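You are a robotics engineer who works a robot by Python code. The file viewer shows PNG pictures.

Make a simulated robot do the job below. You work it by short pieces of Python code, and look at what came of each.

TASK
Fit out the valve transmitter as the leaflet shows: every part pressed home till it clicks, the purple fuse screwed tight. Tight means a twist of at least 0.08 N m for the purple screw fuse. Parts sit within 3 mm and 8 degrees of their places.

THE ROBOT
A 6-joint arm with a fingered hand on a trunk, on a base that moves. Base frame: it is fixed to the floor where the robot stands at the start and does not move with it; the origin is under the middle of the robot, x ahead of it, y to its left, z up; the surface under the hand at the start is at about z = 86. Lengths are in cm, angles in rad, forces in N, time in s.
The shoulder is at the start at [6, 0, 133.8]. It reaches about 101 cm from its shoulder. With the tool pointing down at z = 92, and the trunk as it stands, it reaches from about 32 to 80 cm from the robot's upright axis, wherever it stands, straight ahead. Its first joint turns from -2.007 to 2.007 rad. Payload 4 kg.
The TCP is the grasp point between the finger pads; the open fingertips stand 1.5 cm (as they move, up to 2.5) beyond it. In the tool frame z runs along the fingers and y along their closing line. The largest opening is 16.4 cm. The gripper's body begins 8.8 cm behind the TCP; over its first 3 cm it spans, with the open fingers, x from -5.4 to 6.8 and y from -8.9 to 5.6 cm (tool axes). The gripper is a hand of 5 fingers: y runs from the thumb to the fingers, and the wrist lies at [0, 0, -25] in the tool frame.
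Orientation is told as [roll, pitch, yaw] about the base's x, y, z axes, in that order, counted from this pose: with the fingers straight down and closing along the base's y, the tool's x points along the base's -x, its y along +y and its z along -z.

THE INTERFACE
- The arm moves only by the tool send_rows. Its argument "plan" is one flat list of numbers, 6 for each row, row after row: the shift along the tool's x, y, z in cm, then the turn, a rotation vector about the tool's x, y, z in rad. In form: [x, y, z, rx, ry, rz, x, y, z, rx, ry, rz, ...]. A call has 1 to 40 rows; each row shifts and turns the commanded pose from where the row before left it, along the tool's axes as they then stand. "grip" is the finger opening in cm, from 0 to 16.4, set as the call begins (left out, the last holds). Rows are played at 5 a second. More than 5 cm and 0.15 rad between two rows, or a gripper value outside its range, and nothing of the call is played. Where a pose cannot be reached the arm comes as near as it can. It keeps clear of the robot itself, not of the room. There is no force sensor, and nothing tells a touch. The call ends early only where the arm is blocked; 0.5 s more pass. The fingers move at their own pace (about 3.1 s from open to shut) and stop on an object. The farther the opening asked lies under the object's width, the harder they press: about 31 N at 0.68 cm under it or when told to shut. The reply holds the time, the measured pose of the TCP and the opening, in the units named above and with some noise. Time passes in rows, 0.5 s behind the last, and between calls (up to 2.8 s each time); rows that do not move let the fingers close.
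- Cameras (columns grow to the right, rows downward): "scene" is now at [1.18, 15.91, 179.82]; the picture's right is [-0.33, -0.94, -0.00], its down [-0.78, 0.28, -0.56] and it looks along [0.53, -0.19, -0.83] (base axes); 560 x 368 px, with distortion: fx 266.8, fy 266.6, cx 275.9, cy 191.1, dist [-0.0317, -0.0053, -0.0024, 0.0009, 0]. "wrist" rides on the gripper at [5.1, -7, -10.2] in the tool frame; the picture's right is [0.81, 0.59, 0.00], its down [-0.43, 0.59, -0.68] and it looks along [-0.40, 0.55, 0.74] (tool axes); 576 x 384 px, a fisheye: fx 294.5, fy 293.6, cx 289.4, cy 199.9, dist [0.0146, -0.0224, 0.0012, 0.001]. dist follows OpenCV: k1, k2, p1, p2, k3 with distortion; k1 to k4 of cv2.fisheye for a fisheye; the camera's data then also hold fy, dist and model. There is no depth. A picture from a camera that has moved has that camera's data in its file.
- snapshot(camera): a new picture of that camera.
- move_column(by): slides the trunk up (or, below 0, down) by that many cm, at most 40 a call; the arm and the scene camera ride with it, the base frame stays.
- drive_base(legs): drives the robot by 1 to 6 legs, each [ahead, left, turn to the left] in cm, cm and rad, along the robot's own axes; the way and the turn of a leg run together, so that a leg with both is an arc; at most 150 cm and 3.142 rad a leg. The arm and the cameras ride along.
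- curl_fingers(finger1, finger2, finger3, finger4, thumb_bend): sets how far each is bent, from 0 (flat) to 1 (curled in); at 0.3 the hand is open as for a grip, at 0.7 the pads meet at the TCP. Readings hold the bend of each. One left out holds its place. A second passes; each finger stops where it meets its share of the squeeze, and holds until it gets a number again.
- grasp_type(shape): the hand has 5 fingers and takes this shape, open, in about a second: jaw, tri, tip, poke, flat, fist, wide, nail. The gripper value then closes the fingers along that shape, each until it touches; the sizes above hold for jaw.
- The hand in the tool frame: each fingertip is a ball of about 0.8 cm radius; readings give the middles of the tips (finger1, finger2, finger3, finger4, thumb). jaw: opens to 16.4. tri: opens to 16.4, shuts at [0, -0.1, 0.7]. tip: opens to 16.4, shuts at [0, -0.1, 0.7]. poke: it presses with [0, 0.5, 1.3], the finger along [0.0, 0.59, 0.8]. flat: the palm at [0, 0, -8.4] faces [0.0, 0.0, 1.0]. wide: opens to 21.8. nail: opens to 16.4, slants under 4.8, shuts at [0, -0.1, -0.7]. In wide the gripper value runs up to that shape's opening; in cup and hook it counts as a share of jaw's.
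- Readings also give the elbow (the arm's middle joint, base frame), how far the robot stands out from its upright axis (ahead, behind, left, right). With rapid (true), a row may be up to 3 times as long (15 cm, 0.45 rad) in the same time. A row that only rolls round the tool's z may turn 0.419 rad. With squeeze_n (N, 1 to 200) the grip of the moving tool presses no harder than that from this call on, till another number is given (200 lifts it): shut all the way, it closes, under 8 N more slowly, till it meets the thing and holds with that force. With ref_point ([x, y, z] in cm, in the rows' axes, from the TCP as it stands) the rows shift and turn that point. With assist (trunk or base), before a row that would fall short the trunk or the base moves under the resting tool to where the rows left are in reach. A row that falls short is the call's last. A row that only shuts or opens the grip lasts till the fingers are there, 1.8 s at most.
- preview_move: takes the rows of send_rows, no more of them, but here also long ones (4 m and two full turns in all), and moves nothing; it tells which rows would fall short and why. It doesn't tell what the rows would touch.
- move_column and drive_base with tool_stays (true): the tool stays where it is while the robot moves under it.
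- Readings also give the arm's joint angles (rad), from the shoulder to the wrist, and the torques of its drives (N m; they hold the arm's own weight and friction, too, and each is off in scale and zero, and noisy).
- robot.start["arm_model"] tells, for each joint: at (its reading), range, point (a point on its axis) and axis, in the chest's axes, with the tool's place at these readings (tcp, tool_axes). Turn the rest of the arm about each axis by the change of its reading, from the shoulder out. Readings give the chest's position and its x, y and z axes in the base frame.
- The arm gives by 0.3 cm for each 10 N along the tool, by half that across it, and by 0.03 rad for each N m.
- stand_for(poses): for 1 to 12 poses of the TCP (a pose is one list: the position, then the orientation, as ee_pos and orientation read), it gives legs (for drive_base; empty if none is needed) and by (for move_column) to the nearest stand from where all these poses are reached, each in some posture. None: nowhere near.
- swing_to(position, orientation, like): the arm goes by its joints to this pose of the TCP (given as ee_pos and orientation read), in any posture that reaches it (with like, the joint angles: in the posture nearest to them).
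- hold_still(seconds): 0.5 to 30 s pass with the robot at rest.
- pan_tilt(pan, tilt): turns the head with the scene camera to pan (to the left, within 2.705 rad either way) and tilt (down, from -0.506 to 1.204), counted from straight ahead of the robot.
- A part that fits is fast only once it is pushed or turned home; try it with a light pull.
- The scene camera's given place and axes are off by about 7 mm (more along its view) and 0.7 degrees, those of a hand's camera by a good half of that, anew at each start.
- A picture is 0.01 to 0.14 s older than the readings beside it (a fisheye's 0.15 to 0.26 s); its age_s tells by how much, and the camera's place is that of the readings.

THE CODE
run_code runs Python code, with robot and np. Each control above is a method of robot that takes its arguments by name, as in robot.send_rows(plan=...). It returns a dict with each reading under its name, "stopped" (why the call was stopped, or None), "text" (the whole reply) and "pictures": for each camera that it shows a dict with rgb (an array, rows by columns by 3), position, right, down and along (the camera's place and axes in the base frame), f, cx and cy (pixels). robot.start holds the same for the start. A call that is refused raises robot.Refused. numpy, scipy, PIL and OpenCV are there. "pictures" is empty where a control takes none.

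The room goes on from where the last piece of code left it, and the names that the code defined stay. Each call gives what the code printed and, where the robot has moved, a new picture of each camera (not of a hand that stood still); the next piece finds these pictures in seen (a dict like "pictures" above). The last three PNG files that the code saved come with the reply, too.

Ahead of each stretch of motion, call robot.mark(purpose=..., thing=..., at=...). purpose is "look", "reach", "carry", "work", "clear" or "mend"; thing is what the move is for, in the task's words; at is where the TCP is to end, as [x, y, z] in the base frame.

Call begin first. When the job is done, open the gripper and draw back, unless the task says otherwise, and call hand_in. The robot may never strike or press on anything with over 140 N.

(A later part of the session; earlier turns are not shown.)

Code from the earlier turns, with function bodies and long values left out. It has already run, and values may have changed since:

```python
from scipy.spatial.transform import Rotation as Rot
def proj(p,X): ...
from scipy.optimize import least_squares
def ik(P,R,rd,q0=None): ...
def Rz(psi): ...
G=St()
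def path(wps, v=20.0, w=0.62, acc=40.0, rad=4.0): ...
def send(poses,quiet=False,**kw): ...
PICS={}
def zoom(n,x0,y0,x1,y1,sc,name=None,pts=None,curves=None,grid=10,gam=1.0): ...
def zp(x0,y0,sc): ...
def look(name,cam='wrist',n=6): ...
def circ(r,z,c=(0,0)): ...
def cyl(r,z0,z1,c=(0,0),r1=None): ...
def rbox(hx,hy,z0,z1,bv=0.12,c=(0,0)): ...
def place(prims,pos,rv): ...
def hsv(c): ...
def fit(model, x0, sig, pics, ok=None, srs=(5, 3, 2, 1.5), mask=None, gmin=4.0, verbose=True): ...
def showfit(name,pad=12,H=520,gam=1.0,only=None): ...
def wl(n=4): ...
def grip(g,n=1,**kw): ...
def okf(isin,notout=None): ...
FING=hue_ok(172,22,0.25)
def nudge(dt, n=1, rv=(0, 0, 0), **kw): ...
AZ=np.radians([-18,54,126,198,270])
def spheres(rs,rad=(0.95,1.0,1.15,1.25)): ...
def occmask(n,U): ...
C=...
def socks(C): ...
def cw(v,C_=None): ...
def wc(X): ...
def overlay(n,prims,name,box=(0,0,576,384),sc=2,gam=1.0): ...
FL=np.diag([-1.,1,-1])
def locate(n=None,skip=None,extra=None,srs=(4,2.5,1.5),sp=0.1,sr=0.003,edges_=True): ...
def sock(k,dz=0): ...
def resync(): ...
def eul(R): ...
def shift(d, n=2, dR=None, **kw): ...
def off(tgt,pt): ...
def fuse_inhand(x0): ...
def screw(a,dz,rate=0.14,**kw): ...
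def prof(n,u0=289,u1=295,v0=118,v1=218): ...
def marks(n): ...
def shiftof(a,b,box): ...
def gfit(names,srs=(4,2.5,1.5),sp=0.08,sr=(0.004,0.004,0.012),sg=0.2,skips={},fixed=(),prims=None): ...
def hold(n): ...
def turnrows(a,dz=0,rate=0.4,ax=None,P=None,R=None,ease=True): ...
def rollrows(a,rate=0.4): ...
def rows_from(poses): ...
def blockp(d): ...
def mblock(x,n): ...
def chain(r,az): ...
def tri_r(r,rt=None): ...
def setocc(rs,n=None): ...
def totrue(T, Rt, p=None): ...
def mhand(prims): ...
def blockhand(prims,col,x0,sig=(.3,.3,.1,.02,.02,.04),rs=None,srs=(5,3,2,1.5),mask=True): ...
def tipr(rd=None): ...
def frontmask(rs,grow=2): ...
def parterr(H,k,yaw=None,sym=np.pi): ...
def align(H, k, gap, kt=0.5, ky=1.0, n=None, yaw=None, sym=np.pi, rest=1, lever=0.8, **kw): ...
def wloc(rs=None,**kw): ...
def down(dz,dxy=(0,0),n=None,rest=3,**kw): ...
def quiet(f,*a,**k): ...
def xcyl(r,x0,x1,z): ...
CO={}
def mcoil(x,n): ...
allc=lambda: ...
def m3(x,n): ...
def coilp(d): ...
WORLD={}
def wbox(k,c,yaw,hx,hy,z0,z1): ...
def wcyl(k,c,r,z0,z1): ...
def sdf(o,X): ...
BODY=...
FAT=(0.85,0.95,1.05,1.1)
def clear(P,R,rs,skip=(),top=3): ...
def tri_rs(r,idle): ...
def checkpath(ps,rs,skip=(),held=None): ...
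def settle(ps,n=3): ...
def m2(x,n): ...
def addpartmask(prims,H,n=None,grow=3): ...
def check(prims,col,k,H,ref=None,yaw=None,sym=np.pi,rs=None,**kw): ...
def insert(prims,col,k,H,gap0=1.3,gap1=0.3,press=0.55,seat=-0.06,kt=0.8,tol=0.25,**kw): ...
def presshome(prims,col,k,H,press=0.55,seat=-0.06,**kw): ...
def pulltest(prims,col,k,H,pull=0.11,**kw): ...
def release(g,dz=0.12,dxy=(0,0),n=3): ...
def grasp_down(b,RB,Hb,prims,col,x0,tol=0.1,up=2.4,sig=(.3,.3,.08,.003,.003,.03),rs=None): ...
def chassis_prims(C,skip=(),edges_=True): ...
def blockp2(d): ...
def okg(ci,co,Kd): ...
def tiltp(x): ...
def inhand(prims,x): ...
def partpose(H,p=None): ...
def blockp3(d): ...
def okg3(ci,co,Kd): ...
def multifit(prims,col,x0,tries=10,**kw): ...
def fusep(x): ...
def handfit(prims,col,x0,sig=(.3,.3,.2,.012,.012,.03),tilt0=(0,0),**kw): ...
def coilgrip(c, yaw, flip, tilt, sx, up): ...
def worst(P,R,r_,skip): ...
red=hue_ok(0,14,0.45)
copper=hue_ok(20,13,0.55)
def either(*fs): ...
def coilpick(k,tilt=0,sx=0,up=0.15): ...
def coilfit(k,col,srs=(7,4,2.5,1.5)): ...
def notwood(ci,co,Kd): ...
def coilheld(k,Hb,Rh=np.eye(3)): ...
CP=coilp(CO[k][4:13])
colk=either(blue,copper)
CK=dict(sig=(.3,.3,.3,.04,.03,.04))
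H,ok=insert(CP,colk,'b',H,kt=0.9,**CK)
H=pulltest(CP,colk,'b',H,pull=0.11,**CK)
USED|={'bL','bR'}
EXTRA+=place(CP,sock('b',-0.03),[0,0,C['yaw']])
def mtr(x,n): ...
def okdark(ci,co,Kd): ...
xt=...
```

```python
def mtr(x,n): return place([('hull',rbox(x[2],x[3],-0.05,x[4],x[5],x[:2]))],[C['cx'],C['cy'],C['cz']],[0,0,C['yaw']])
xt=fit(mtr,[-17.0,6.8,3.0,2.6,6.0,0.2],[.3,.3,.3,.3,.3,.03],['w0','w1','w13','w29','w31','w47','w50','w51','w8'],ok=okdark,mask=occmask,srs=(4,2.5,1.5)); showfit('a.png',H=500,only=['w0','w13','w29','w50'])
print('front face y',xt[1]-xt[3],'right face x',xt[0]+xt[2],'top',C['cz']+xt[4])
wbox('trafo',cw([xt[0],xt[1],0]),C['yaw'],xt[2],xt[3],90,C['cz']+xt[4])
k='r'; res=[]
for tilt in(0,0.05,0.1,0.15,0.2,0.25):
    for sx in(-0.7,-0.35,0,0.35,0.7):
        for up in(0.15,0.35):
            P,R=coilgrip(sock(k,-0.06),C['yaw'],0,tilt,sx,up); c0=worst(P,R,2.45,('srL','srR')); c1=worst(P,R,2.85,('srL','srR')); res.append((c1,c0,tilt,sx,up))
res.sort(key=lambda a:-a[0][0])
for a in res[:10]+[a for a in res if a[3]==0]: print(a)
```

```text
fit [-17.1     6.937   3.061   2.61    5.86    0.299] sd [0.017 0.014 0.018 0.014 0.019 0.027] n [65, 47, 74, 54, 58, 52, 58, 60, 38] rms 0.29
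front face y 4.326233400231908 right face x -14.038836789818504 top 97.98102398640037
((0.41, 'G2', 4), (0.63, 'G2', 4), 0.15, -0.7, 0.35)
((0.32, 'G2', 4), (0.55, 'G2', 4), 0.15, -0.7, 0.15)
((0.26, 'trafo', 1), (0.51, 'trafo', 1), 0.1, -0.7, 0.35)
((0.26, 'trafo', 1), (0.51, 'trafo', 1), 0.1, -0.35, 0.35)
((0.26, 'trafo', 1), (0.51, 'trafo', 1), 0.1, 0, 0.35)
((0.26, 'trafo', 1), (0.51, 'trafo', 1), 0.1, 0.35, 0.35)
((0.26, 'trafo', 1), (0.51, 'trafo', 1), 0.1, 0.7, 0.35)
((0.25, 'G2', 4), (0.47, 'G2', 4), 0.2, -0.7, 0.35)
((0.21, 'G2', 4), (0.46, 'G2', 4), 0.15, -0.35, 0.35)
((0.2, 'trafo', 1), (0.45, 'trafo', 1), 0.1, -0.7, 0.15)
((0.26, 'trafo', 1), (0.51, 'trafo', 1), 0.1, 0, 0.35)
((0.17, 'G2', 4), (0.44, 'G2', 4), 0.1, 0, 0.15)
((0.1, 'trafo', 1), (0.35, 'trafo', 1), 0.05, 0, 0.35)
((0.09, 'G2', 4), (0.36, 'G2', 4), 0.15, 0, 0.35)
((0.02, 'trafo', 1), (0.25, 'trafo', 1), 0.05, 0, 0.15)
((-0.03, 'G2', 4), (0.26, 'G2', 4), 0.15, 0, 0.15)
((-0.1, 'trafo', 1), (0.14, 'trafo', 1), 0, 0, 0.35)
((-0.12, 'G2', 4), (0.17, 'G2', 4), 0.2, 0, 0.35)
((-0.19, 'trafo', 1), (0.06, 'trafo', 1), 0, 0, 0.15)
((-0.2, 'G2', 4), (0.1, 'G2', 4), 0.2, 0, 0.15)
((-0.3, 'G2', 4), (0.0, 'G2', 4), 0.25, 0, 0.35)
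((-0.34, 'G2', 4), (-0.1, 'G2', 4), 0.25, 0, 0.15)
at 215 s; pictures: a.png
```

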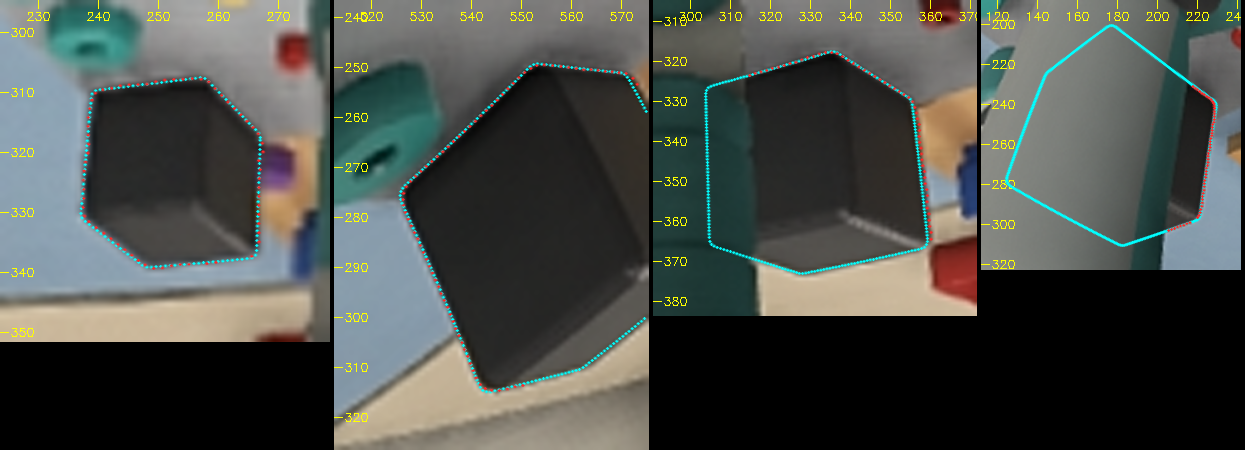

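```python
def chassis_prims(C,skip=(),edges_=True):
    pr=[]
    for k,(x,y,r_,h,ri) in socks(C).items():
        if k in skip: continue
        pr.append(('hull',cyl(r_,0,h,(x,y),r_-(C['tp'] if r_>1 else C['tp']*0.15))[::2]))
        if ri>0.33 or k[0] in 'go': pr.append(('ring',circ(ri,h-(0.0 if ri>0.33 else 0.06),(x,y))[::2]))
    if edges_:
        a,b=C['L']/2,C['D']/2; t=np.linspace(0.03,.97,20)[:,None]
        for p0,p1 in(((-a,-b),(a,-b)),((a,-b),(a,b)),((a,b),(-13,b)),((-a,3),(-a,-b))): pr.append(('line',np.c_[np.array(p0)*(1-t)+np.array(p1)*t,np.zeros(20)]))
    pr.append(('hull',rbox(XT[2],XT[3],-0.05,XT[4],XT[5],XT[:2])))
    return place(pr,[C['cx'],C['cy'],C['cz']],[0,0,C['yaw']])
XT=xt.copy()
def Hof(P,R,foot,yaw):
    M=R.T@Rot.from_rotvec([0,0,yaw]).as_matrix()@FL.T; z=M[:,2]; tv=np.cross([0,0,1],z); tv*=np.arccos(np.clip(z[2],-1,1))/max(np.linalg.norm(tv),1e-9)
    Q=Rot.from_rotvec(tv).as_matrix().T@M; return np.r_[R.T@(np.array(foot[:3])-P),tv[:2],np.arctan2(Q[1,0],Q[0,0])]
k='r'; GR=(0.11,-0.3,0.3); P,R=coilpick(k,*GR); T=P+[0,0,5.5]; a=G.P.copy()
robot.mark(purpose='reach',thing='red coil',at=P.tolist())
ps=path([(a+[0.5,3,2.5],G.R),([62,8,103],R),(T+[-1,-3,4],R),(T,R)],rad=6)
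print([checkpath(ps,tri_rs(3.3,i),('COILb',)) for i in(9.5,11.85)],ik(P,R,G.r),worst(P,R,3.3,('coilr',)))
P2,R2=coilgrip(sock('r'),C['yaw'],0,*GR); print(ik(P2,R2,G.r))
send(settle(ps,4),grip=5.0)
p=wl(); setocc(tipr())
coilfit('r',red); showfit('a.png',pad=20,H=700)
```

```text
[(3.29, 'coilr', 4, 16), (3.29, 'coilr', 4, 16)] (array([-0.814,  1.062,  0.   ,  1.5  , -0.167,  0.51 ,  0.974]), np.float64(1.4210854715202004e-14)) (0.8, 'coily', 3)
(array([-0.259,  0.672,  0.   ,  2.168, -0.125,  0.195,  0.348]), np.float64(1.4951002772534745e-14))
t 219.8 ee [71.96, 33.16, 96.72] [0.12, -0.003, -1.921] err [-0.31  0.03  0.17] [-6. -8.  8.] grip 5.1 q [-0.82, 0.923, 0.0, 1.581, -0.168, 0.564, 0.967]
fit [72.036 32.517 87.805 -1.93   3.161  0.511  1.483  3.87   0.228  0.889  0.821  1.33   2.386] sd [0.011 0.014 0.026 0.003 0.    0.    0.    0.    0.    0.    0.    0.    0.   ] n [169] rms 0.28
at 220 s; pictures: scene, wrist, a.png
```

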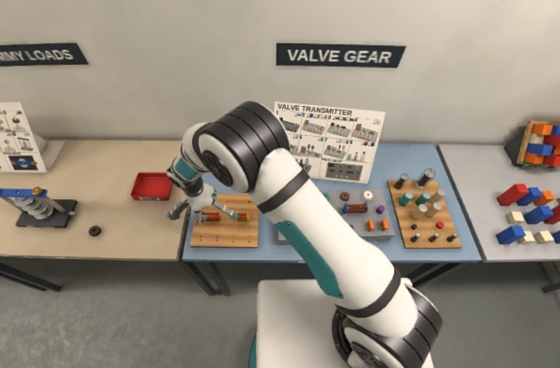

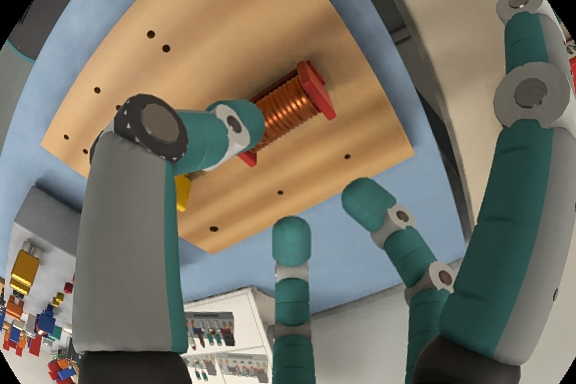

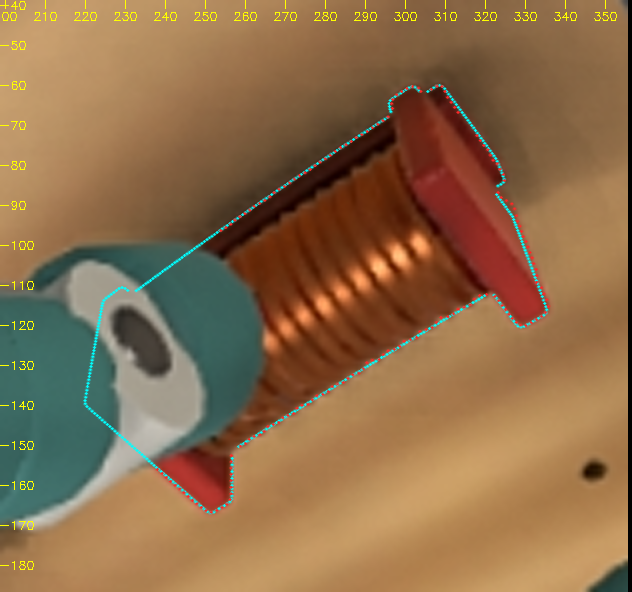

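```python
def grasp_down(P,RB,Hx,prims,col,up=2.4,sig=(.3,.3,.1,.004,.004,.03),rs=None,bias=(0,0,0),**kw):
    Pc,Rc=totrue(np.array(P)+bias,RB)
    ps=path([(Pc+[0,0,up],Rc),(Pc,Rc)],v=9,acc=20,rad=1.2); send(settle(ps,3),quiet=True)
    p=wl(); setocc(tipr()); H=handfit(prims,col,Hx,sig=sig,tilt0=Hx[3:5],srs=kw.pop('srs',(7,4,2.5,1.5)),rs=rs,**kw); d=H[:3]-Hx[:3]; print('off',d.round(2)); return H,d
CP=coilp(CO[k][4:13]); colk=either(red,copper)
P,R=coilpick(k,*GR); Hx=Hof(P,R,CO[k],CO[k][3]); print(Hx)
H,d=grasp_down(P,R,Hx,CP,colk,bias=(0.03,0.12,0)); showfit('a.png',H=600)
if np.abs(d).max()<0.5:
    if np.linalg.norm(d)>0.15: nudge(d,1)
    grip(0.0,1); print(G.r['grip_width'],G.r['fingertips'])
    del WORLD['coilr']
    robot.mark(purpose='carry',thing='red coil',at=sock('r',3.3).tolist())
    a=G.P.copy(); Rq=G.R.copy()
    T,RS=coilgrip(sock('r',2.4),C['yaw'],0,*GR); Pc,Rc=totrue(T,RS)
    send(path([(a+[0,0,2.2],Rq)],v=6,acc=25),quiet=True)
    ps=path([(a+[-3,-2,12.5],Rq),(Pc+[-0.3,3,4],Rc),(Pc,Rc)],rad=4,v=18); c=[checkpath(ps,tri_rs(2.5,i),held=coilheld(k,Hx[:3],tiltp(Hx))) for i in(9.5,11.85)]; print(c)
    if min(c)[0]>0.6:
        CK=dict(sig=(.3,.3,.3,.04,.03,.04),tilt0=Hx[3:5])
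        send(settle(ps,4)); H=check(CP,colk,'r',Hx,srs=(7,4,2.5,1.5),**CK); showfit('a.png',H=600); overlay(G.n,G.vis,'b.png')
```

```text
[-0.3   -0.462  3.372  0.11   0.    -0.   ]
fit [-0.211 -0.495  3.17   0.111  0.003 -0.   ] sd [0.007 0.009 0.01  0.003 0.003 0.003] n [230] rms 0.31
off [ 0.09 -0.03 -0.2 ]
2.37 [[10.9, -3.51, -0.81], [0.77, 1.44, 0.6], [-0.86, 1.48, 0.52], [-10.81, -3.63, -0.69], [-0.02, -1.91, 0.59]]
[(1.11, 'coily', 3, 0), (1.28, 'srR', 'part', 13)]
t 229.3 ee [61.27, 3.6, 99.24] [0.107, 0.002, -1.886] err [-0.06  0.23  0.17] [-8. -3.  2.] grip 1.52 q [-0.26, 0.595, 0.0, 2.19, -0.082, 0.248, 0.312]
w82 H [-0.48  -0.459  3.345  0.11   0.001 -0.001] n 2 960 | foot-socket [0.087 0.241 2.643] tilt/yaw [ 0.012 -0.001 -0.006] | P-cmd [-0.    0.45  0.27] F [0. 0. 0.] grip 1.52
at 230 s; pictures: scene, wrist, a.png, b.png
```

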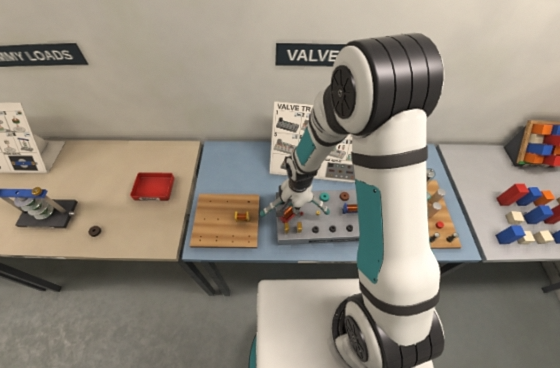

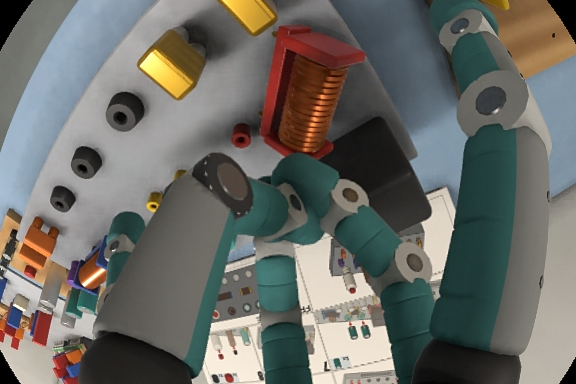

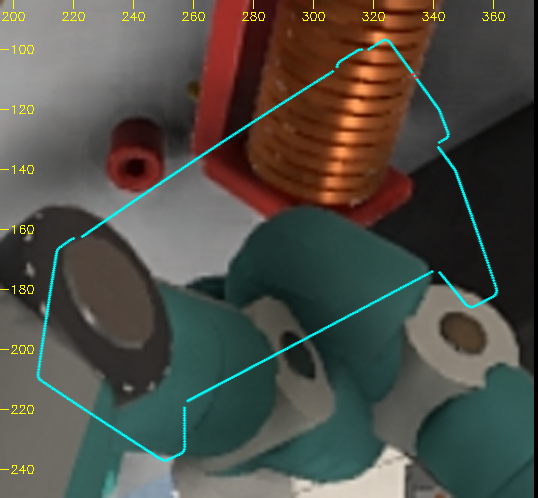

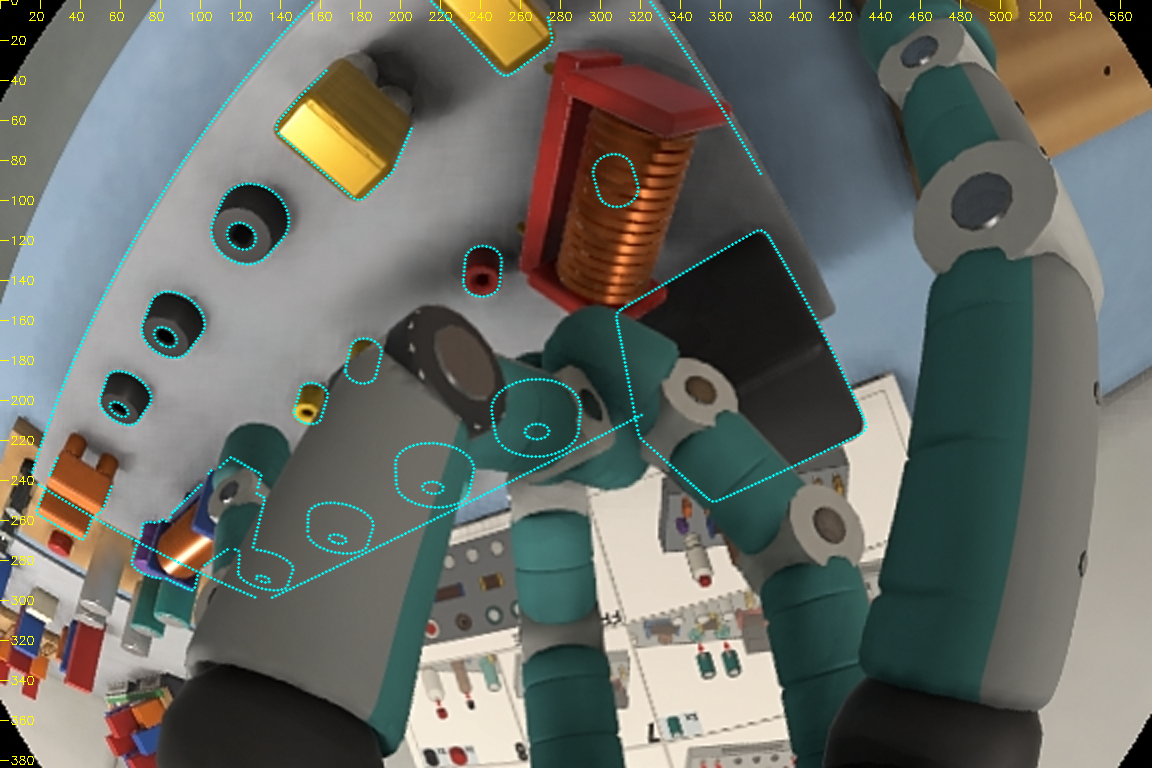

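```python
print(G.r['text'])
zoom(G.n,225,10,385,250,5,'a.png',gam=0.7)
look('s82','scene'); zoom('s82',255,175,345,245,12,'b.png')
```

```text
clock: 229.3
ee_pos: [61.27, 3.6, 99.24]
orientation: [0.107, 0.002, -1.886]
grip_width: 1.52
shape: tri
bend: [0.27, 0.78, 0.77, 0.27, 0.81]
fingertips: [[8.91, -2.86, 0.48], [0.6, -0.98, -0.65], [-0.56, -0.83, -0.6], [-8.94, -2.84, 0.52], [0.0, 1.03, -1.33]]
joint angles: [-0.26, 0.595, 0.0, 2.19, -0.082, 0.248, 0.312]
joint torques: [-1.26, -16.21, -0.29, -5.43, 0.08, -0.31, -0.32]
elbow: [40.77, 5.65, 160.63]
joints allow a turn about the tool's z of: [2.618, -3.316]
trunk travel left (down, up): [-86.6, 12.4]
robot x, y, heading: [12.45, 9.57, -0.34]
stands out: [52.8, 34.4, 31.7, 30.8]
chest position: [12.45, 9.69, 133.79]
chest axes: [[0.9425, -0.3341, -0.0014], [0.3341, 0.9425, -0.0013], [0.0017, 0.0008, 1.0]]
head pan, tilt: [0.002, 1.002]
at 230 s; pictures: a.png, b.png
```

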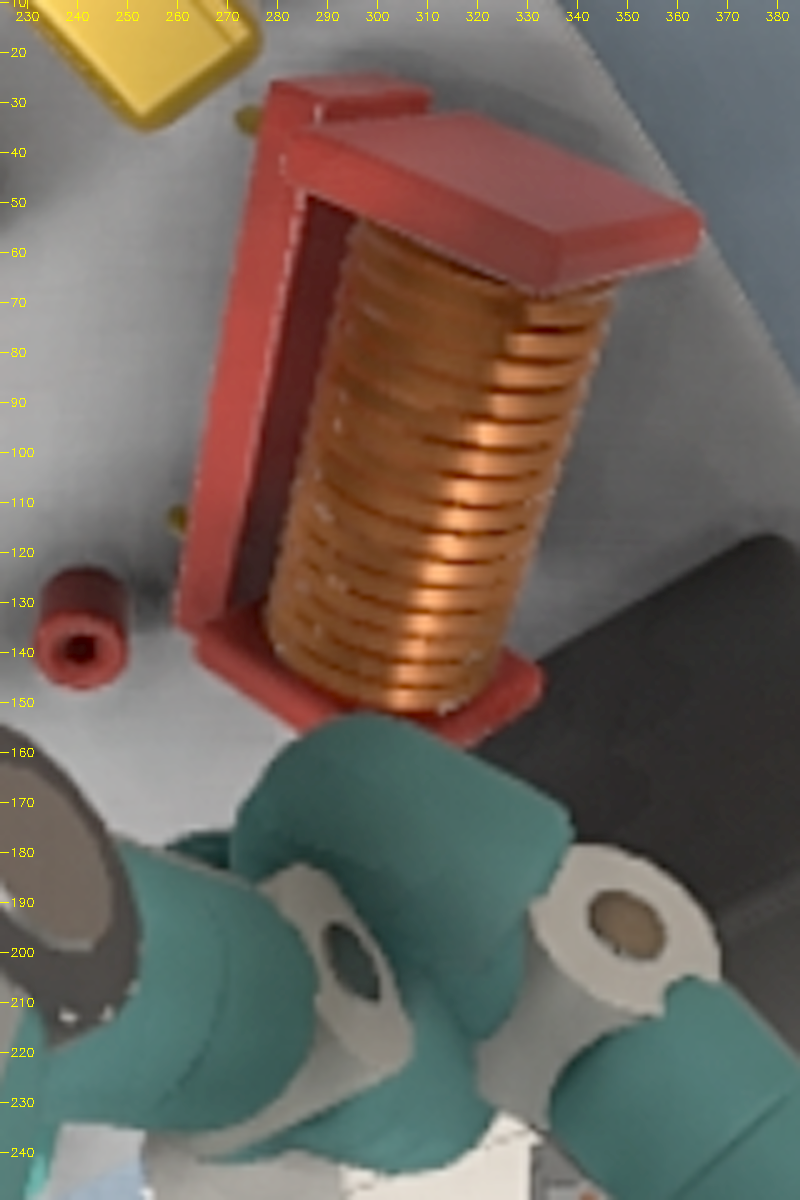

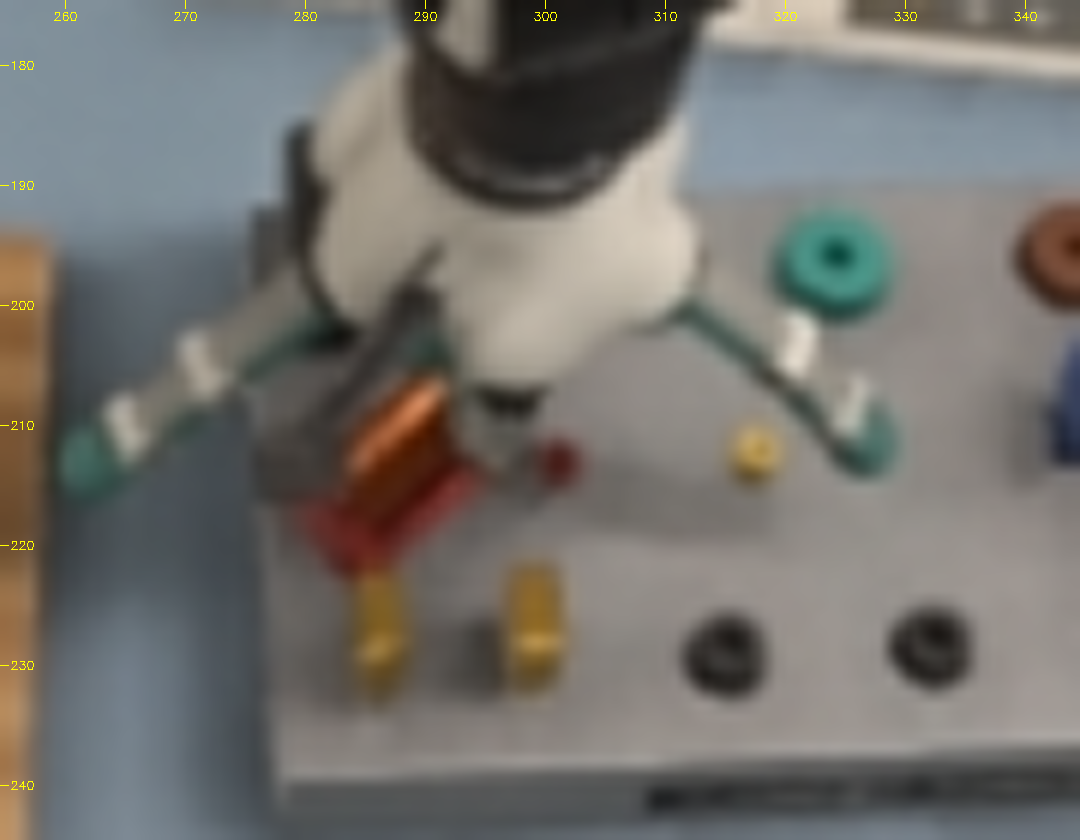

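```python
n0=G.n; p=wl(); print(shiftof(n0,G.n,(255,20,370,150)))
setocc([9.4,0.3,0.3,9.4,0.3]); m=p['occ']; m[20:165,255:370]=True; m[150:384,170:440]=True
P,R=locate(srs=(4,2.5,1.5)); print(P,eul(R))
f=zp(225,10,5); d=CO['r'][4:13]; a_,ft,fw,fh,bl,bw,bh,wr,wz=d
# the end far from the fingers is called +x; the side that faces the camera s
def pnp(s_):
    X=np.array([[a_,s_*fw,fh],[a_,-s_*fw,fh],[a_,-s_*fw,fh-2*fw],[a_,s_*fw,fh-2*fw],[a_-ft,s_*fw,fh],[a_+bl,s_*bw,0],[-a_-bl,s_*bw,0],[-a_+ft,-s_*fw,fh]])
    uv=np.array([f(*u) for u in((556,232),(703,207),(475,110),(295,127),(542,294),(270,78),(172,627),(545,675))])
    best=None
    for t in range(30):
        x0=np.r_[sock('r',1),Rot.random(random_state=t).as_rotvec()]
        o=least_squares(lambda x:(proj(p,X@Rot.from_rotvec(x[3:]).as_matrix().T+x[:3])-uv).ravel(),x0)
        if best is None or o.cost<best.cost: best=o
    return best
o=min((pnp(1),pnp(-1)),key=lambda o:o.cost); print(o.x,o.cost)
p['occ']=np.zeros((384,576),bool); p['occ'][152:384,170:440]=True
XC=fit(lambda x,n:place(CP,x[:3],x[3:6]),o.x,[.3]*3+[.05]*3,[G.n],mask=occmask,srs=(3,2,1.5)); showfit('a.png',H=800)
Rc=Rot.from_rotvec([0,0,-C['yaw']]).as_matrix()@Rot.from_rotvec(XC[3:]).as_matrix()
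print('foot in chassis',wc(XC[:3]),'axes (cols)\n',Rc)
V=wc(np.concatenate([X for _,X in place(CP,XC[:3],XC[3:6])])); print(V[V[:,2].argsort()[:1]],V.min(0),V.max(0))
for sx in(-1,1): print('peg tip',wc(XC[:3]+Rot.from_rotvec(XC[3:]).apply([sx*2.6,0,-0.9])))
```

```text
(array([ 0., -0.]), 1.0)
fit [ 0.037  0.112 -0.076  0.003  0.002 -0.001] sd [0.017 0.008 0.018 0.001 0.001 0.   ] n [827] rms 0.34
[61.345  3.718 99.139] [ 0.105  0.005 -1.888]
[59.968  5.109 92.777  0.478  0.798  1.87 ] 4.228474821191934
fit [59.914  5.147 92.877  0.498  0.805  1.871] sd [0.01  0.009 0.02  0.009 0.01  0.005] n [231] rms 0.27
foot in chassis [-16.11   -1.897   0.756] axes (cols)
 [[-0.739  0.46  -0.492]
 [-0.674 -0.52   0.525]
 [-0.014  0.72   0.694]]
[[-18.964  -3.664   0.104]] [-20.962  -4.583   0.104] [-13.253   2.964   4.51 ]
peg tip [-13.746  -0.618   0.168]
peg tip [-17.588  -4.121   0.096]
at 230 s; pictures: a.png
```

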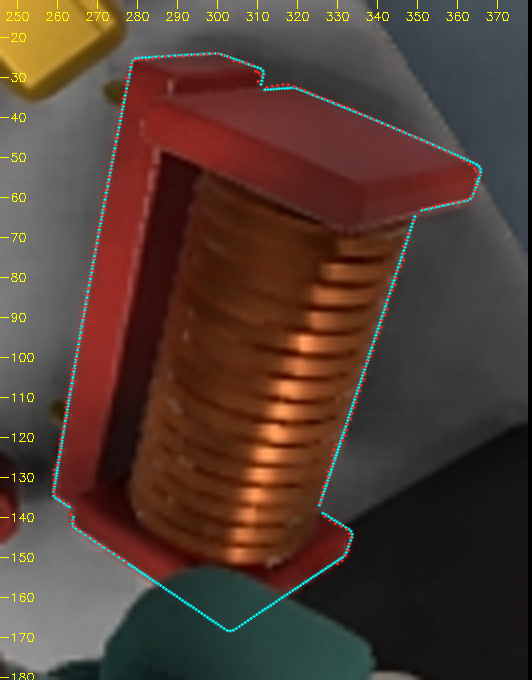

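```python
Rk=Rot.from_rotvec(XC[3:]).as_matrix(); footk=XC[:3].copy()
# name the coil's axes so that +x points right and +y to the back-left (side B)
Rk=Rk@np.diag([-1.,-1,1]); print(Rot.from_rotvec([0,0,-C['yaw']]).as_matrix()@Rk)
def gripin(beta,flip,sx,up=-0.1,pitch=0):
    P,R=coilgrip([0,0,0],0.0,flip,beta,sx,up); return P,R
def tip_r(flip): return 2.4
out=[]
for flip in(0,1):
  for beta in(0.2,0.3,0.4,0.5,0.6):
    for sx in(-0.75,-0.4,0,0.4,0.75):
        Pg,Rg=gripin(beta,flip,sx)
        c1=worst(footk+Rk@Pg,Rk@Rg,2.9,())
        Rs=Rot.from_rotvec([0,0,C['yaw']]).as_matrix(); c2=worst(sock('r',-0.04)+Rs@Pg,Rs@Rg,2.7,('srL','srR'))
        out.append((min(c1[0],c2[0]),flip,beta,sx,c1,c2))
out.sort(key=lambda a:-a[0])
for a in out[:8]: print(a)
print()
out.sort(key=lambda a:-a[4][0])
for a in out[:12]: print(a)
```

```text
[[ 0.739 -0.46  -0.492]
 [ 0.674  0.52   0.525]
 [ 0.014 -0.72   0.694]]
(-0.59, 1, 0.5, 0.4, (-0.57, 'trafo', 0), (-0.59, 'G1', 2))
(-0.64, 1, 0.6, 0.75, (-0.64, 'trafo', 4), (-0.51, 'G1', 2))
(-0.65, 1, 0.5, 0.75, (-0.65, 'trafo', 4), (-0.27, 'G1', 2))
(-0.7, 1, 0.4, 0.75, (-0.7, 'trafo', 0), (0.0, 'G1', 2))
(-0.79, 1, 0.4, 0.4, (-0.79, 'trafo', 0), (-0.27, 'G1', 2))
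(-0.81, 1, 0.6, 0.4, (-0.3, 'trafo', 4), (-0.81, 'G1', 2))
(-0.84, 1, 0.5, 0, (-0.84, 'trafo', 0), (-0.79, 'G1', 2))
(-0.93, 1, 0.5, -0.4, (-0.93, 'trafo', 0), (-0.79, 'G1', 2))

(-0.81, 1, 0.6, 0.4, (-0.3, 'trafo', 4), (-0.81, 'G1', 2))
(-1.05, 1, 0.6, 0, (-0.43, 'trafo', 0), (-1.05, 'G1', 2))
(-0.59, 1, 0.5, 0.4, (-0.57, 'trafo', 0), (-0.59, 'G1', 2))
(-0.64, 1, 0.6, 0.75, (-0.64, 'trafo', 4), (-0.51, 'G1', 2))
(-0.65, 1, 0.5, 0.75, (-0.65, 'trafo', 4), (-0.27, 'G1', 2))
(-0.7, 1, 0.4, 0.75, (-0.7, 'trafo', 0), (0.0, 'G1', 2))
(-1.18, 1, 0.6, -0.4, (-0.73, 'trafo', 0), (-1.18, 'G1', 2))
(-0.79, 1, 0.4, 0.4, (-0.79, 'trafo', 0), (-0.27, 'G1', 2))
(-0.84, 1, 0.5, 0, (-0.84, 'trafo', 0), (-0.79, 'G1', 2))
(-0.93, 1, 0.5, -0.4, (-0.93, 'trafo', 0), (-0.79, 'G1', 2))
(-1.18, 1, 0.6, -0.75, (-0.99, 'trafo', 0), (-1.18, 'G1', 2))
(-1.03, 1, 0.3, 0.75, (-1.03, 'trafo', 0), (0.3, 'G1', 2))
at 230 s; pictures: none, as the robot has not moved
```

```python
def perfinger(P,R,rs,skip=()):
    sp=np.r_[spheres(rs,FAT),BODY]; X=sp[:,:3]@R.T+P; ks=[k for k in WORLD if k not in skip]; D=np.array([sdf(WORLD[k],X)-sp[:,3] for k in ks]); out=[]
    for f_ in range(7):
        d=D[:,sp[:,4]==f_]; i=np.unravel_index(d.argmin(),d.shape)[0]; out.append((round(float(d.min()),2),ks[i]))
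    return out
for flip in(0,1):
  for beta in(0.3,0.45,0.6):
    for sx in(-0.7,0,0.7):
        Pg,Rg=gripin(beta,flip,sx); P,R=footk+Rk@Pg,Rk@Rg
        a=perfinger(P,R,tri_rs(2.9,9.5)); b=perfinger(P,R,tri_rs(2.9,11.85))
        print(flip,beta,sx,'f2,f3,th',a[1],a[2],a[4],'| f1',a[0],b[0],'| f4',a[3],b[3])
```

```text
0 0.3 -0.7 f2,f3,th (0.27, 'chassis') (-1.75, 'trafo') (1.71, 'G1') | f1 (3.41, 'chassis') (5.48, 'G1') | f4 (1.51, 'trafo') (2.56, 'trafo')
0 0.3 0 f2,f3,th (0.28, 'chassis') (-2.26, 'trafo') (2.11, 'G2') | f1 (2.87, 'G1') (4.9, 'G1') | f4 (1.89, 'trafo') (2.84, 'trafo')
0 0.3 0.7 f2,f3,th (0.29, 'chassis') (-2.78, 'trafo') (2.29, 'srL') | f1 (2.34, 'G1') (4.32, 'G1') | f4 (2.1, 'st1') (3.13, 'trafo')
0 0.45 -0.7 f2,f3,th (0.61, 'chassis') (-1.78, 'trafo') (1.48, 'G2') | f1 (3.02, 'chassis') (5.12, 'G1') | f4 (1.97, 'trafo') (2.96, 'trafo')
0 0.45 0 f2,f3,th (0.62, 'chassis') (-2.2, 'trafo') (1.65, 'G2') | f1 (2.75, 'G1') (4.54, 'G1') | f4 (1.96, 'st1') (3.29, 'trafo')
0 0.45 0.7 f2,f3,th (0.63, 'chassis') (-2.3, 'trafo') (1.97, 'G2') | f1 (2.21, 'G1') (3.97, 'G1') | f4 (1.78, 'st1') (3.35, 'st1')
0 0.6 -0.7 f2,f3,th (0.97, 'chassis') (-1.44, 'trafo') (0.91, 'G2') | f1 (2.63, 'chassis') (4.73, 'G1') | f4 (1.99, 'st1') (2.98, 'st1')
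0 0.6 0 f2,f3,th (0.98, 'chassis') (-1.59, 'trafo') (1.12, 'G2') | f1 (2.43, 'chassis') (4.16, 'G1') | f4 (1.67, 'st1') (2.97, 'st1')
0 0.6 0.7 f2,f3,th (0.99, 'chassis') (-1.93, 'trafo') (1.51, 'G2') | f1 (2.1, 'G1') (3.6, 'G1') | f4 (1.46, 'st1') (2.99, 'st1')
1 0.3 -0.7 f2,f3,th (2.32, 'srL') (0.28, 'G1') (0.09, 'chassis') | f1 (-1.68, 'trafo') (-1.23, 'trafo') | f4 (4.39, 'chassis') (5.59, 'coily')
1 0.3 0 f2,f3,th (2.32, 'srR') (0.74, 'G1') (0.1, 'chassis') | f1 (-1.28, 'trafo') (-0.98, 'trafo') | f4 (3.89, 'chassis') (5.52, 'coily')
1 0.3 0.7 f2,f3,th (1.97, 'srR') (1.24, 'G1') (-0.57, 'trafo') | f1 (-1.06, 'trafo') (-0.55, 'trafo') | f4 (3.39, 'chassis') (5.52, 'coily')
1 0.45 -0.7 f2,f3,th (2.16, 'srL') (-0.1, 'G1') (0.45, 'chassis') | f1 (-1.25, 'trafo') (-0.69, 'trafo') | f4 (4.58, 'chassis') (5.85, 'coily')
1 0.45 0 f2,f3,th (2.02, 'srR') (0.36, 'G1') (0.1, 'trafo') | f1 (-0.99, 'trafo') (-0.32, 'trafo') | f4 (4.09, 'chassis') (5.78, 'coily')
1 0.45 0.7 f2,f3,th (1.63, 'srR') (0.9, 'G1') (-0.6, 'trafo') | f1 (-0.5, 'trafo') (0.1, 'trafo') | f4 (3.61, 'chassis') (5.79, 'coily')
1 0.6 -0.7 f2,f3,th (1.99, 'srL') (-0.51, 'G1') (0.8, 'trafo') | f1 (-0.95, 'trafo') (-0.13, 'trafo') | f4 (4.77, 'chassis') (6.22, 'coily')
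1 0.6 0 f2,f3,th (1.74, 'srR') (0.0, 'G1') (0.1, 'trafo') | f1 (-0.43, 'trafo') (0.34, 'trafo') | f4 (4.29, 'chassis') (6.15, 'coily')
1 0.6 0.7 f2,f3,th (1.3, 'srR') (0.6, 'G1') (-0.59, 'trafo') | f1 (-0.01, 'trafo') (0.77, 'trafo') | f4 (3.82, 'chassis') (6.16, 'coily')
at 230 s; pictures: none, as the robot has not moved
```

```python
def grip5(beta,sx,pitch,phi,yo=-0.2,up=-0.1,flip=1):
    R=Rot.from_rotvec([beta,0,0]).as_matrix()@Rot.from_rotvec([0,pitch,0]).as_matrix()@Rz((np.pi if flip else 0)+phi)
    return np.array([sx,0,2.386])-R@np.array([0,yo,0.7+up]),R
def contact_r(Pg,Rg):
    out=[]
    for az in AZ:
        rr=np.arange(5,0.5,-0.02); X=np.c_[rr*np.cos(az),rr*np.sin(az),np.full(len(rr),0.65)]@Rg.T+Pg; d=np.hypot(X[:,1],X[:,2]-2.386); i=np.argmax(d<2.13); out.append((rr[i],X[i]))
    return out
res=[]
for beta in(0.4,0.5,0.6):
  for sx in(-0.4,-0.2,0,0.2):
    for pitch in(-0.15,-0.08,0,0.08):
      for phi in(-0.08,0,0.08,0.16):
        Pg,Rg=grip5(beta,sx,pitch,phi); cr=contact_r(Pg,Rg); rs=[11.7,cr[1][0]+0.45,cr[2][0]+0.45,11.7,cr[4][0]+0.4]
        pf=perfinger(footk+Rk@Pg,Rk@Rg,rs,('srL',)); res.append((min(pf)[0]-0.8*abs(pitch)-0.5*abs(phi),beta,sx,pitch,phi,pf[:5],np.round(rs,2),[cr[i][1].round(2) for i in(1,2,4)]))
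res.sort(key=lambda a:-a[0])
for a in res[:6]: print(a)
```

```text
(0.04, 0.6, 0, 0, 0, [(0.28, 'trafo'), (1.78, 'srR'), (0.04, 'G1'), (6.15, 'coily'), (0.09, 'trafo')], array([11.7 ,  2.83,  2.83, 11.7 ,  2.72]), [array([ 1.4 , -1.73,  1.14]), array([-1.4 , -1.73,  1.14]), array([-0.  ,  1.78,  3.54])])
(-0.054, 0.5, 0.2, -0.08, 0, [(0.01, 'trafo'), (1.93, 'srR'), (0.23, 'G1'), (5.79, 'coily'), (0.17, 'trafo')], array([11.7 ,  2.83,  2.81, 11.7 ,  2.72]), [array([ 1.6 , -1.89,  1.42]), array([-1.18, -1.77,  1.23]), array([0.2 , 1.88, 3.36])])
(-0.074, 0.6, 0.2, -0.08, 0, [(0.45, 'trafo'), (1.73, 'srR'), (-0.01, 'G1'), (5.9, 'coily'), (0.2, 'trafo')], array([11.7 ,  2.83,  2.81, 11.7 ,  2.72]), [array([ 1.6 , -1.79,  1.24]), array([-1.18, -1.65,  1.06]), array([0.2 , 1.78, 3.54])])
(-0.084, 0.6, -0.2, 0.08, 0, [(0.12, 'trafo'), (1.86, 'srR'), (0.08, 'G1'), (6.5, 'coily'), (-0.02, 'trafo')], array([11.7 ,  2.81,  2.83, 11.7 ,  2.72]), [array([ 1.18, -1.65,  1.06]), array([-1.6 , -1.79,  1.24]), array([-0.2 ,  1.78,  3.54])])
(-0.09, 0.5, 0.2, -0.15, 0, [(0.04, 'trafo'), (2.03, 'srR'), (0.03, 'G1'), (5.78, 'coily'), (0.41, 'trafo')], array([11.7 ,  2.81,  2.81, 11.7 ,  2.72]), [array([ 1.58, -1.93,  1.51]), array([-1.16, -1.73,  1.15]), array([0.21, 1.88, 3.36])])
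(-0.1, 0.5, 0.2, 0, 0, [(-0.03, 'trafo'), (1.82, 'srR'), (0.43, 'G1'), (5.91, 'coily'), (-0.1, 'trafo')], array([11.7 ,  2.83,  2.83, 11.7 ,  2.72]), [array([ 1.6 , -1.84,  1.32]), array([-1.2 , -1.84,  1.32]), array([0.2 , 1.88, 3.36])])
at 230 s; pictures: none, as the robot has not moved
```

```python
BETA=0.55; Pg,Rg=grip5(BETA,0.12,-0.03,0.0); PG,RG=footk+Rk@Pg,Rk@Rg; print(PG,eul(RG),ik(PG,RG,G.r,q0=[-.25,.7,0,2.1,0,.6,2.6]))
print(perfinger(PG,RG,[11.7,2.83,2.83,11.7,2.72],('srL',)))
robot.mark(purpose='mend',thing='red coil',at=PG.tolist())
wbox('redfallen',footk+Rk@[0,0,2.0],np.arctan2(Rk[1,0],Rk[0,0]),3.4,2.2,92,96.7)
a=G.P.copy(); T=PG-RG[:,2]*6.0
Rm=Rot.from_rotvec(0.5*Rot.from_matrix(RG@G.R.T).as_rotvec()).as_matrix()@G.R; print(eul(Rm))
ps=path([(a+[0,0.3,3.5],G.R),((a+T)/2+[0,0,3.0],Rm),(T+[0,0,1.5],RG),(T,RG)],rad=1.5,w=0.7)
print([checkpath(ps,tri_rs(2.9,i)) for i in(9.4,11.85)])
print(robot.preview_move(plan=rows_from(ps))['text'])
```

```text
[61.466  5.781 95.165] [0.254 0.043 2.009] (array([-0.374,  0.83 ,  0.   ,  1.892, -0.226,  0.649,  2.939]), np.float64(9.237055564881302e-13))
[(0.15, 'trafo'), (1.82, 'srR'), (0.17, 'G1'), (5.94, 'coily'), (0.09, 'trafo'), (4.53, 'trafo'), (4.27, 'trafo')]
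[ 0.19  -0.026 -3.082]
[(0.82, 'redfallen', 4, 0), (0.82, 'redfallen', 4, 0)]
every row is in reach
fingertips at the last pose, as now bent (base frame): [[70.7, -1.6, 101.5], [62.4, 5.6, 100.7], [61.4, 7.2, 100.6], [61.3, 18.2, 100.4], [63.2, 7.0, 100.5]]
at 230 s; pictures: scene, wrist
```

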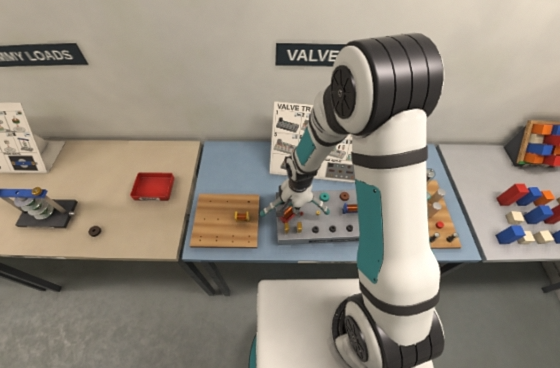

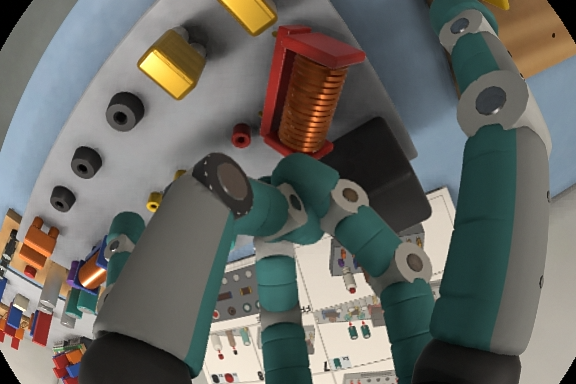

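```python
send(settle(ps,4),grip=4.1,squeeze_n=18); print(G.r['fingertips'])
p=wl(); setocc(tipr()); ex=[('occ',X) for _,X in place(CP,XC[:3],XC[3:6])]
P,R=locate(extra=EXTRA+ex,srs=(7,4,2.5,1.5)); print(P-G.P); overlay(G.n,G.vis,'b.png')
x=fit(lambda x,n:place(CP,x[:3],x[3:6]),XC,[.2]*3+[.03]*3,[G.n],ok=okf(colk,FING),mask=occmask,srs=(5,3,2,1.5)); showfit('a.png',H=700); print(x-XC)
```

```text
t 234.7 ee [62.55, 6.65, 101.21] [0.253, 0.049, 2.017] err [-0.17  0.    0.24] [-5. -3.  8.] grip 4.25 q [-0.396, 0.7, 0.0, 1.908, -0.202, 0.761, 2.922]
[[11.34, -3.69, -1.07], [1.69, 2.23, 0.6], [-1.59, 2.28, 0.58], [-11.24, -3.48, -0.94], [-0.04, -2.77, 0.54]]
fit [ 0.008  0.243 -0.02  -0.006 -0.002  0.004] sd [0.009 0.016 0.02  0.001 0.001 0.   ] n [900] rms 0.40
[-0.135  0.141  0.072]
fit [59.674  5.112 92.595  0.498  0.806  1.882] sd [0.047 0.023 0.067 0.012 0.013 0.005] n [104] rms 0.30
[-0.24  -0.035 -0.282  0.001  0.002  0.011]
at 235 s; pictures: scene, wrist, b.png, a.png
```

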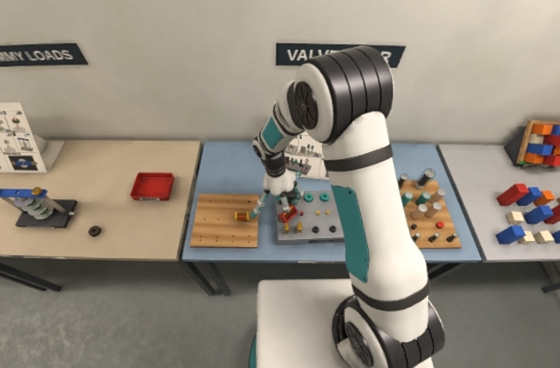

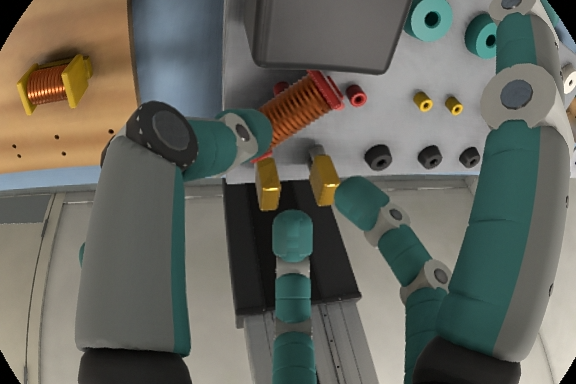

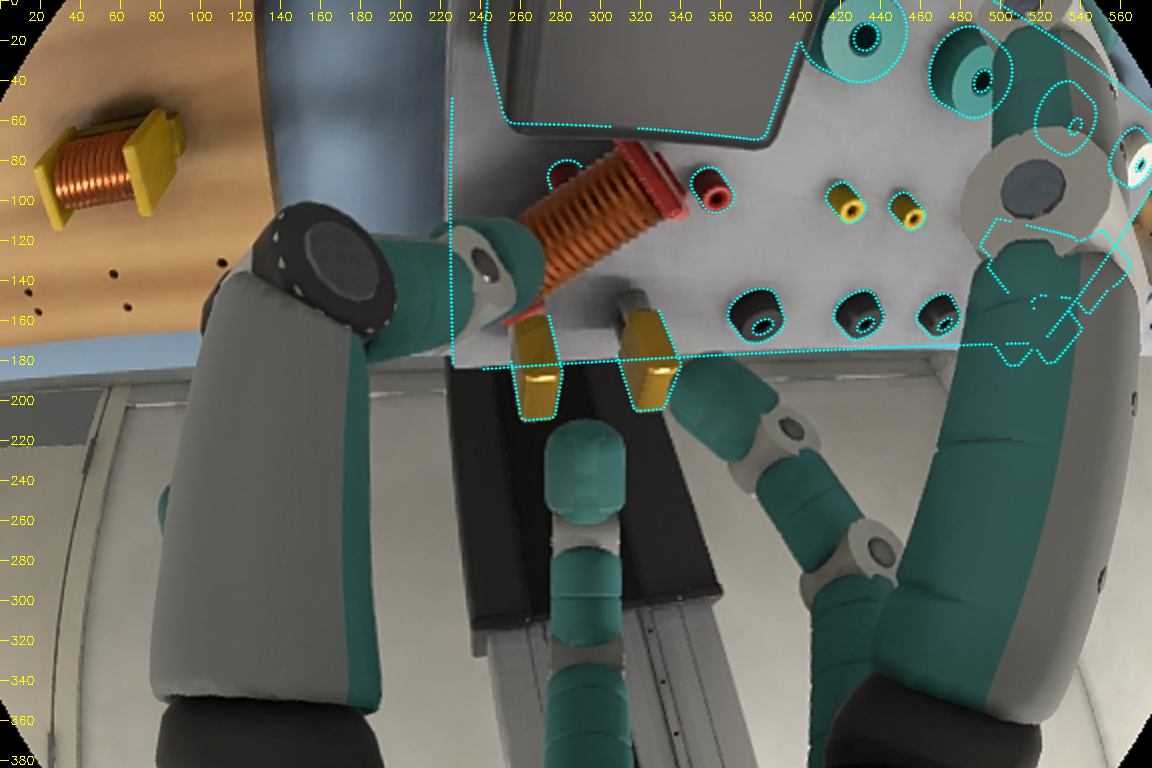

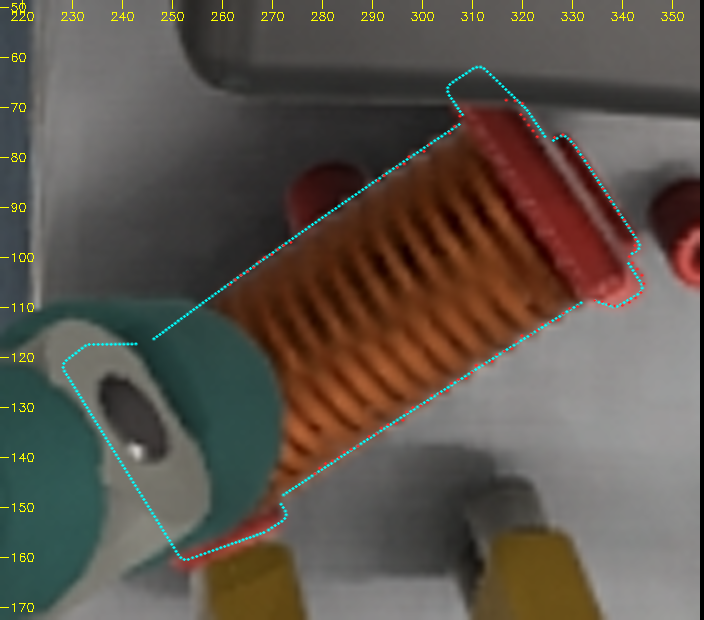

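```python
nb=G.n; na='w83'
def okd2(ci,co,Kd): return (hsv(ci)[1]<0.25)&(hsv(ci)[2]<0.4)&~FING(co)&(np.abs(hsv(co)[2]-hsv(ci)[2])>0.06)
PICS[na]['occ'][20:165,255:370]=True
mk=PICS[nb]['occ'].copy(); PICS[nb]['occ'][60:90,298:328]=True
xt=fit(mtr,XT+[0,-0.08,0.03,0.08,0.05,0],[.1,.1,.1,.1,.1,.05],['w0','w1','w13','w29','w31','w47','w50','w8',na,nb],ok=okd2,mask=occmask,srs=(5,3,1.5)); showfit('b.png',H=500,only=[na,nb])
print('front y',xt[1]-xt[3],'left',xt[0]-xt[2],'right x',xt[0]+xt[2],'top',C['cz']+xt[4]); XT=xt.copy(); wbox('trafo',cw([xt[0],xt[1],0]),C['yaw'],xt[2],xt[3],90,C['cz']+xt[4])
PICS[nb]['occ']=mk; mk[:72,:400]=True; PICS[na]['occ'][20:152,255:370]=False
XC=fit(lambda x,n:place(CP,x[:3],x[3:6]),XC,[.2]*3+[.03]*3,[na,nb],ok=okf(colk,FING),mask=occmask,srs=(4,3,2,1.5)); showfit('a.png',H=600)
Rk=Rot.from_rotvec(XC[3:]).as_matrix()@np.diag([-1.,-1,1]); footk=XC[:3].copy(); print(wc(footk),wc(footk+Rk@[0,0,2.386]))
del WORLD['redfallen']
res=[]
for beta in(0.5,0.55,0.6):
  for sx in(-0.3,-0.15,0,0.15):
    for pitch in(-0.1,-0.05,0):
      for phi in(-0.05,0,0.05):
        Pg,Rg=grip5(beta,sx,pitch,phi); cr=contact_r(Pg,Rg); rs=[11.8,cr[1][0]+0.35,cr[2][0]+0.35,11.8,cr[4][0]+0.3]
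        pf=perfinger(footk+Rk@Pg,Rk@Rg,rs,('srL',)); res.append((round(min(pf)[0]-0.5*abs(pitch)-0.5*abs(phi),2),beta,sx,pitch,phi,pf[:5],np.round(rs,2)))
res.sort(key=lambda a:-a[0])
for a in res[:5]: print(a)
```

```text
fit [-16.892   6.767   3.13    2.707   6.062   0.512] sd [0.006 0.009 0.008 0.011 0.011 0.022] n [71, 52, 82, 79, 59, 48, 60, 45, 38, 99] rms 0.33
front y 4.059857433935651 left -20.021139739124475 right x -13.761902401958952 top 98.18318485032925
fit [59.887  5.175 92.933  0.53   0.797  1.881] sd [0.008 0.006 0.013 0.005 0.006 0.003] n [232, 112] rms 0.31
[-16.128  -1.932   0.813] [-17.278  -0.639   2.456]
(0.0, 0.6, 0.15, -0.1, 0, [(0.05, 'trafo'), (1.83, 'srR'), (0.08, 'G1'), (5.99, 'coily'), (0.16, 'trafo')], array([11.8 ,  2.73,  2.71, 11.8 ,  2.62]))
(-0.04, 0.6, 0.15, -0.05, 0, [(0.01, 'trafo'), (1.77, 'srR'), (0.21, 'G1'), (6.14, 'coily'), (-0.01, 'trafo')], array([11.8 ,  2.73,  2.73, 11.8 ,  2.62]))
(-0.07, 0.55, -0.15, -0.05, -0.05, [(0.02, 'trafo'), (2.18, 'srR'), (-0.02, 'G1'), (5.52, 'coily'), (0.06, 'trafo')], array([11.8 ,  2.65,  2.81, 11.8 ,  2.62]))
(-0.09, 0.6, 0, -0.1, 0, [(-0.04, 'trafo'), (1.93, 'srR'), (-0.04, 'G1'), (6.0, 'coily'), (0.3, 'trafo')], array([11.8 ,  2.73,  2.71, 11.8 ,  2.62]))
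(-0.11, 0.6, 0, -0.05, 0, [(-0.09, 'trafo'), (1.87, 'srR'), (0.09, 'G1'), (6.15, 'coily'), (0.14, 'trafo')], array([11.8 ,  2.73,  2.73, 11.8 ,  2.62]))
at 235 s; pictures: b.png, a.png
```

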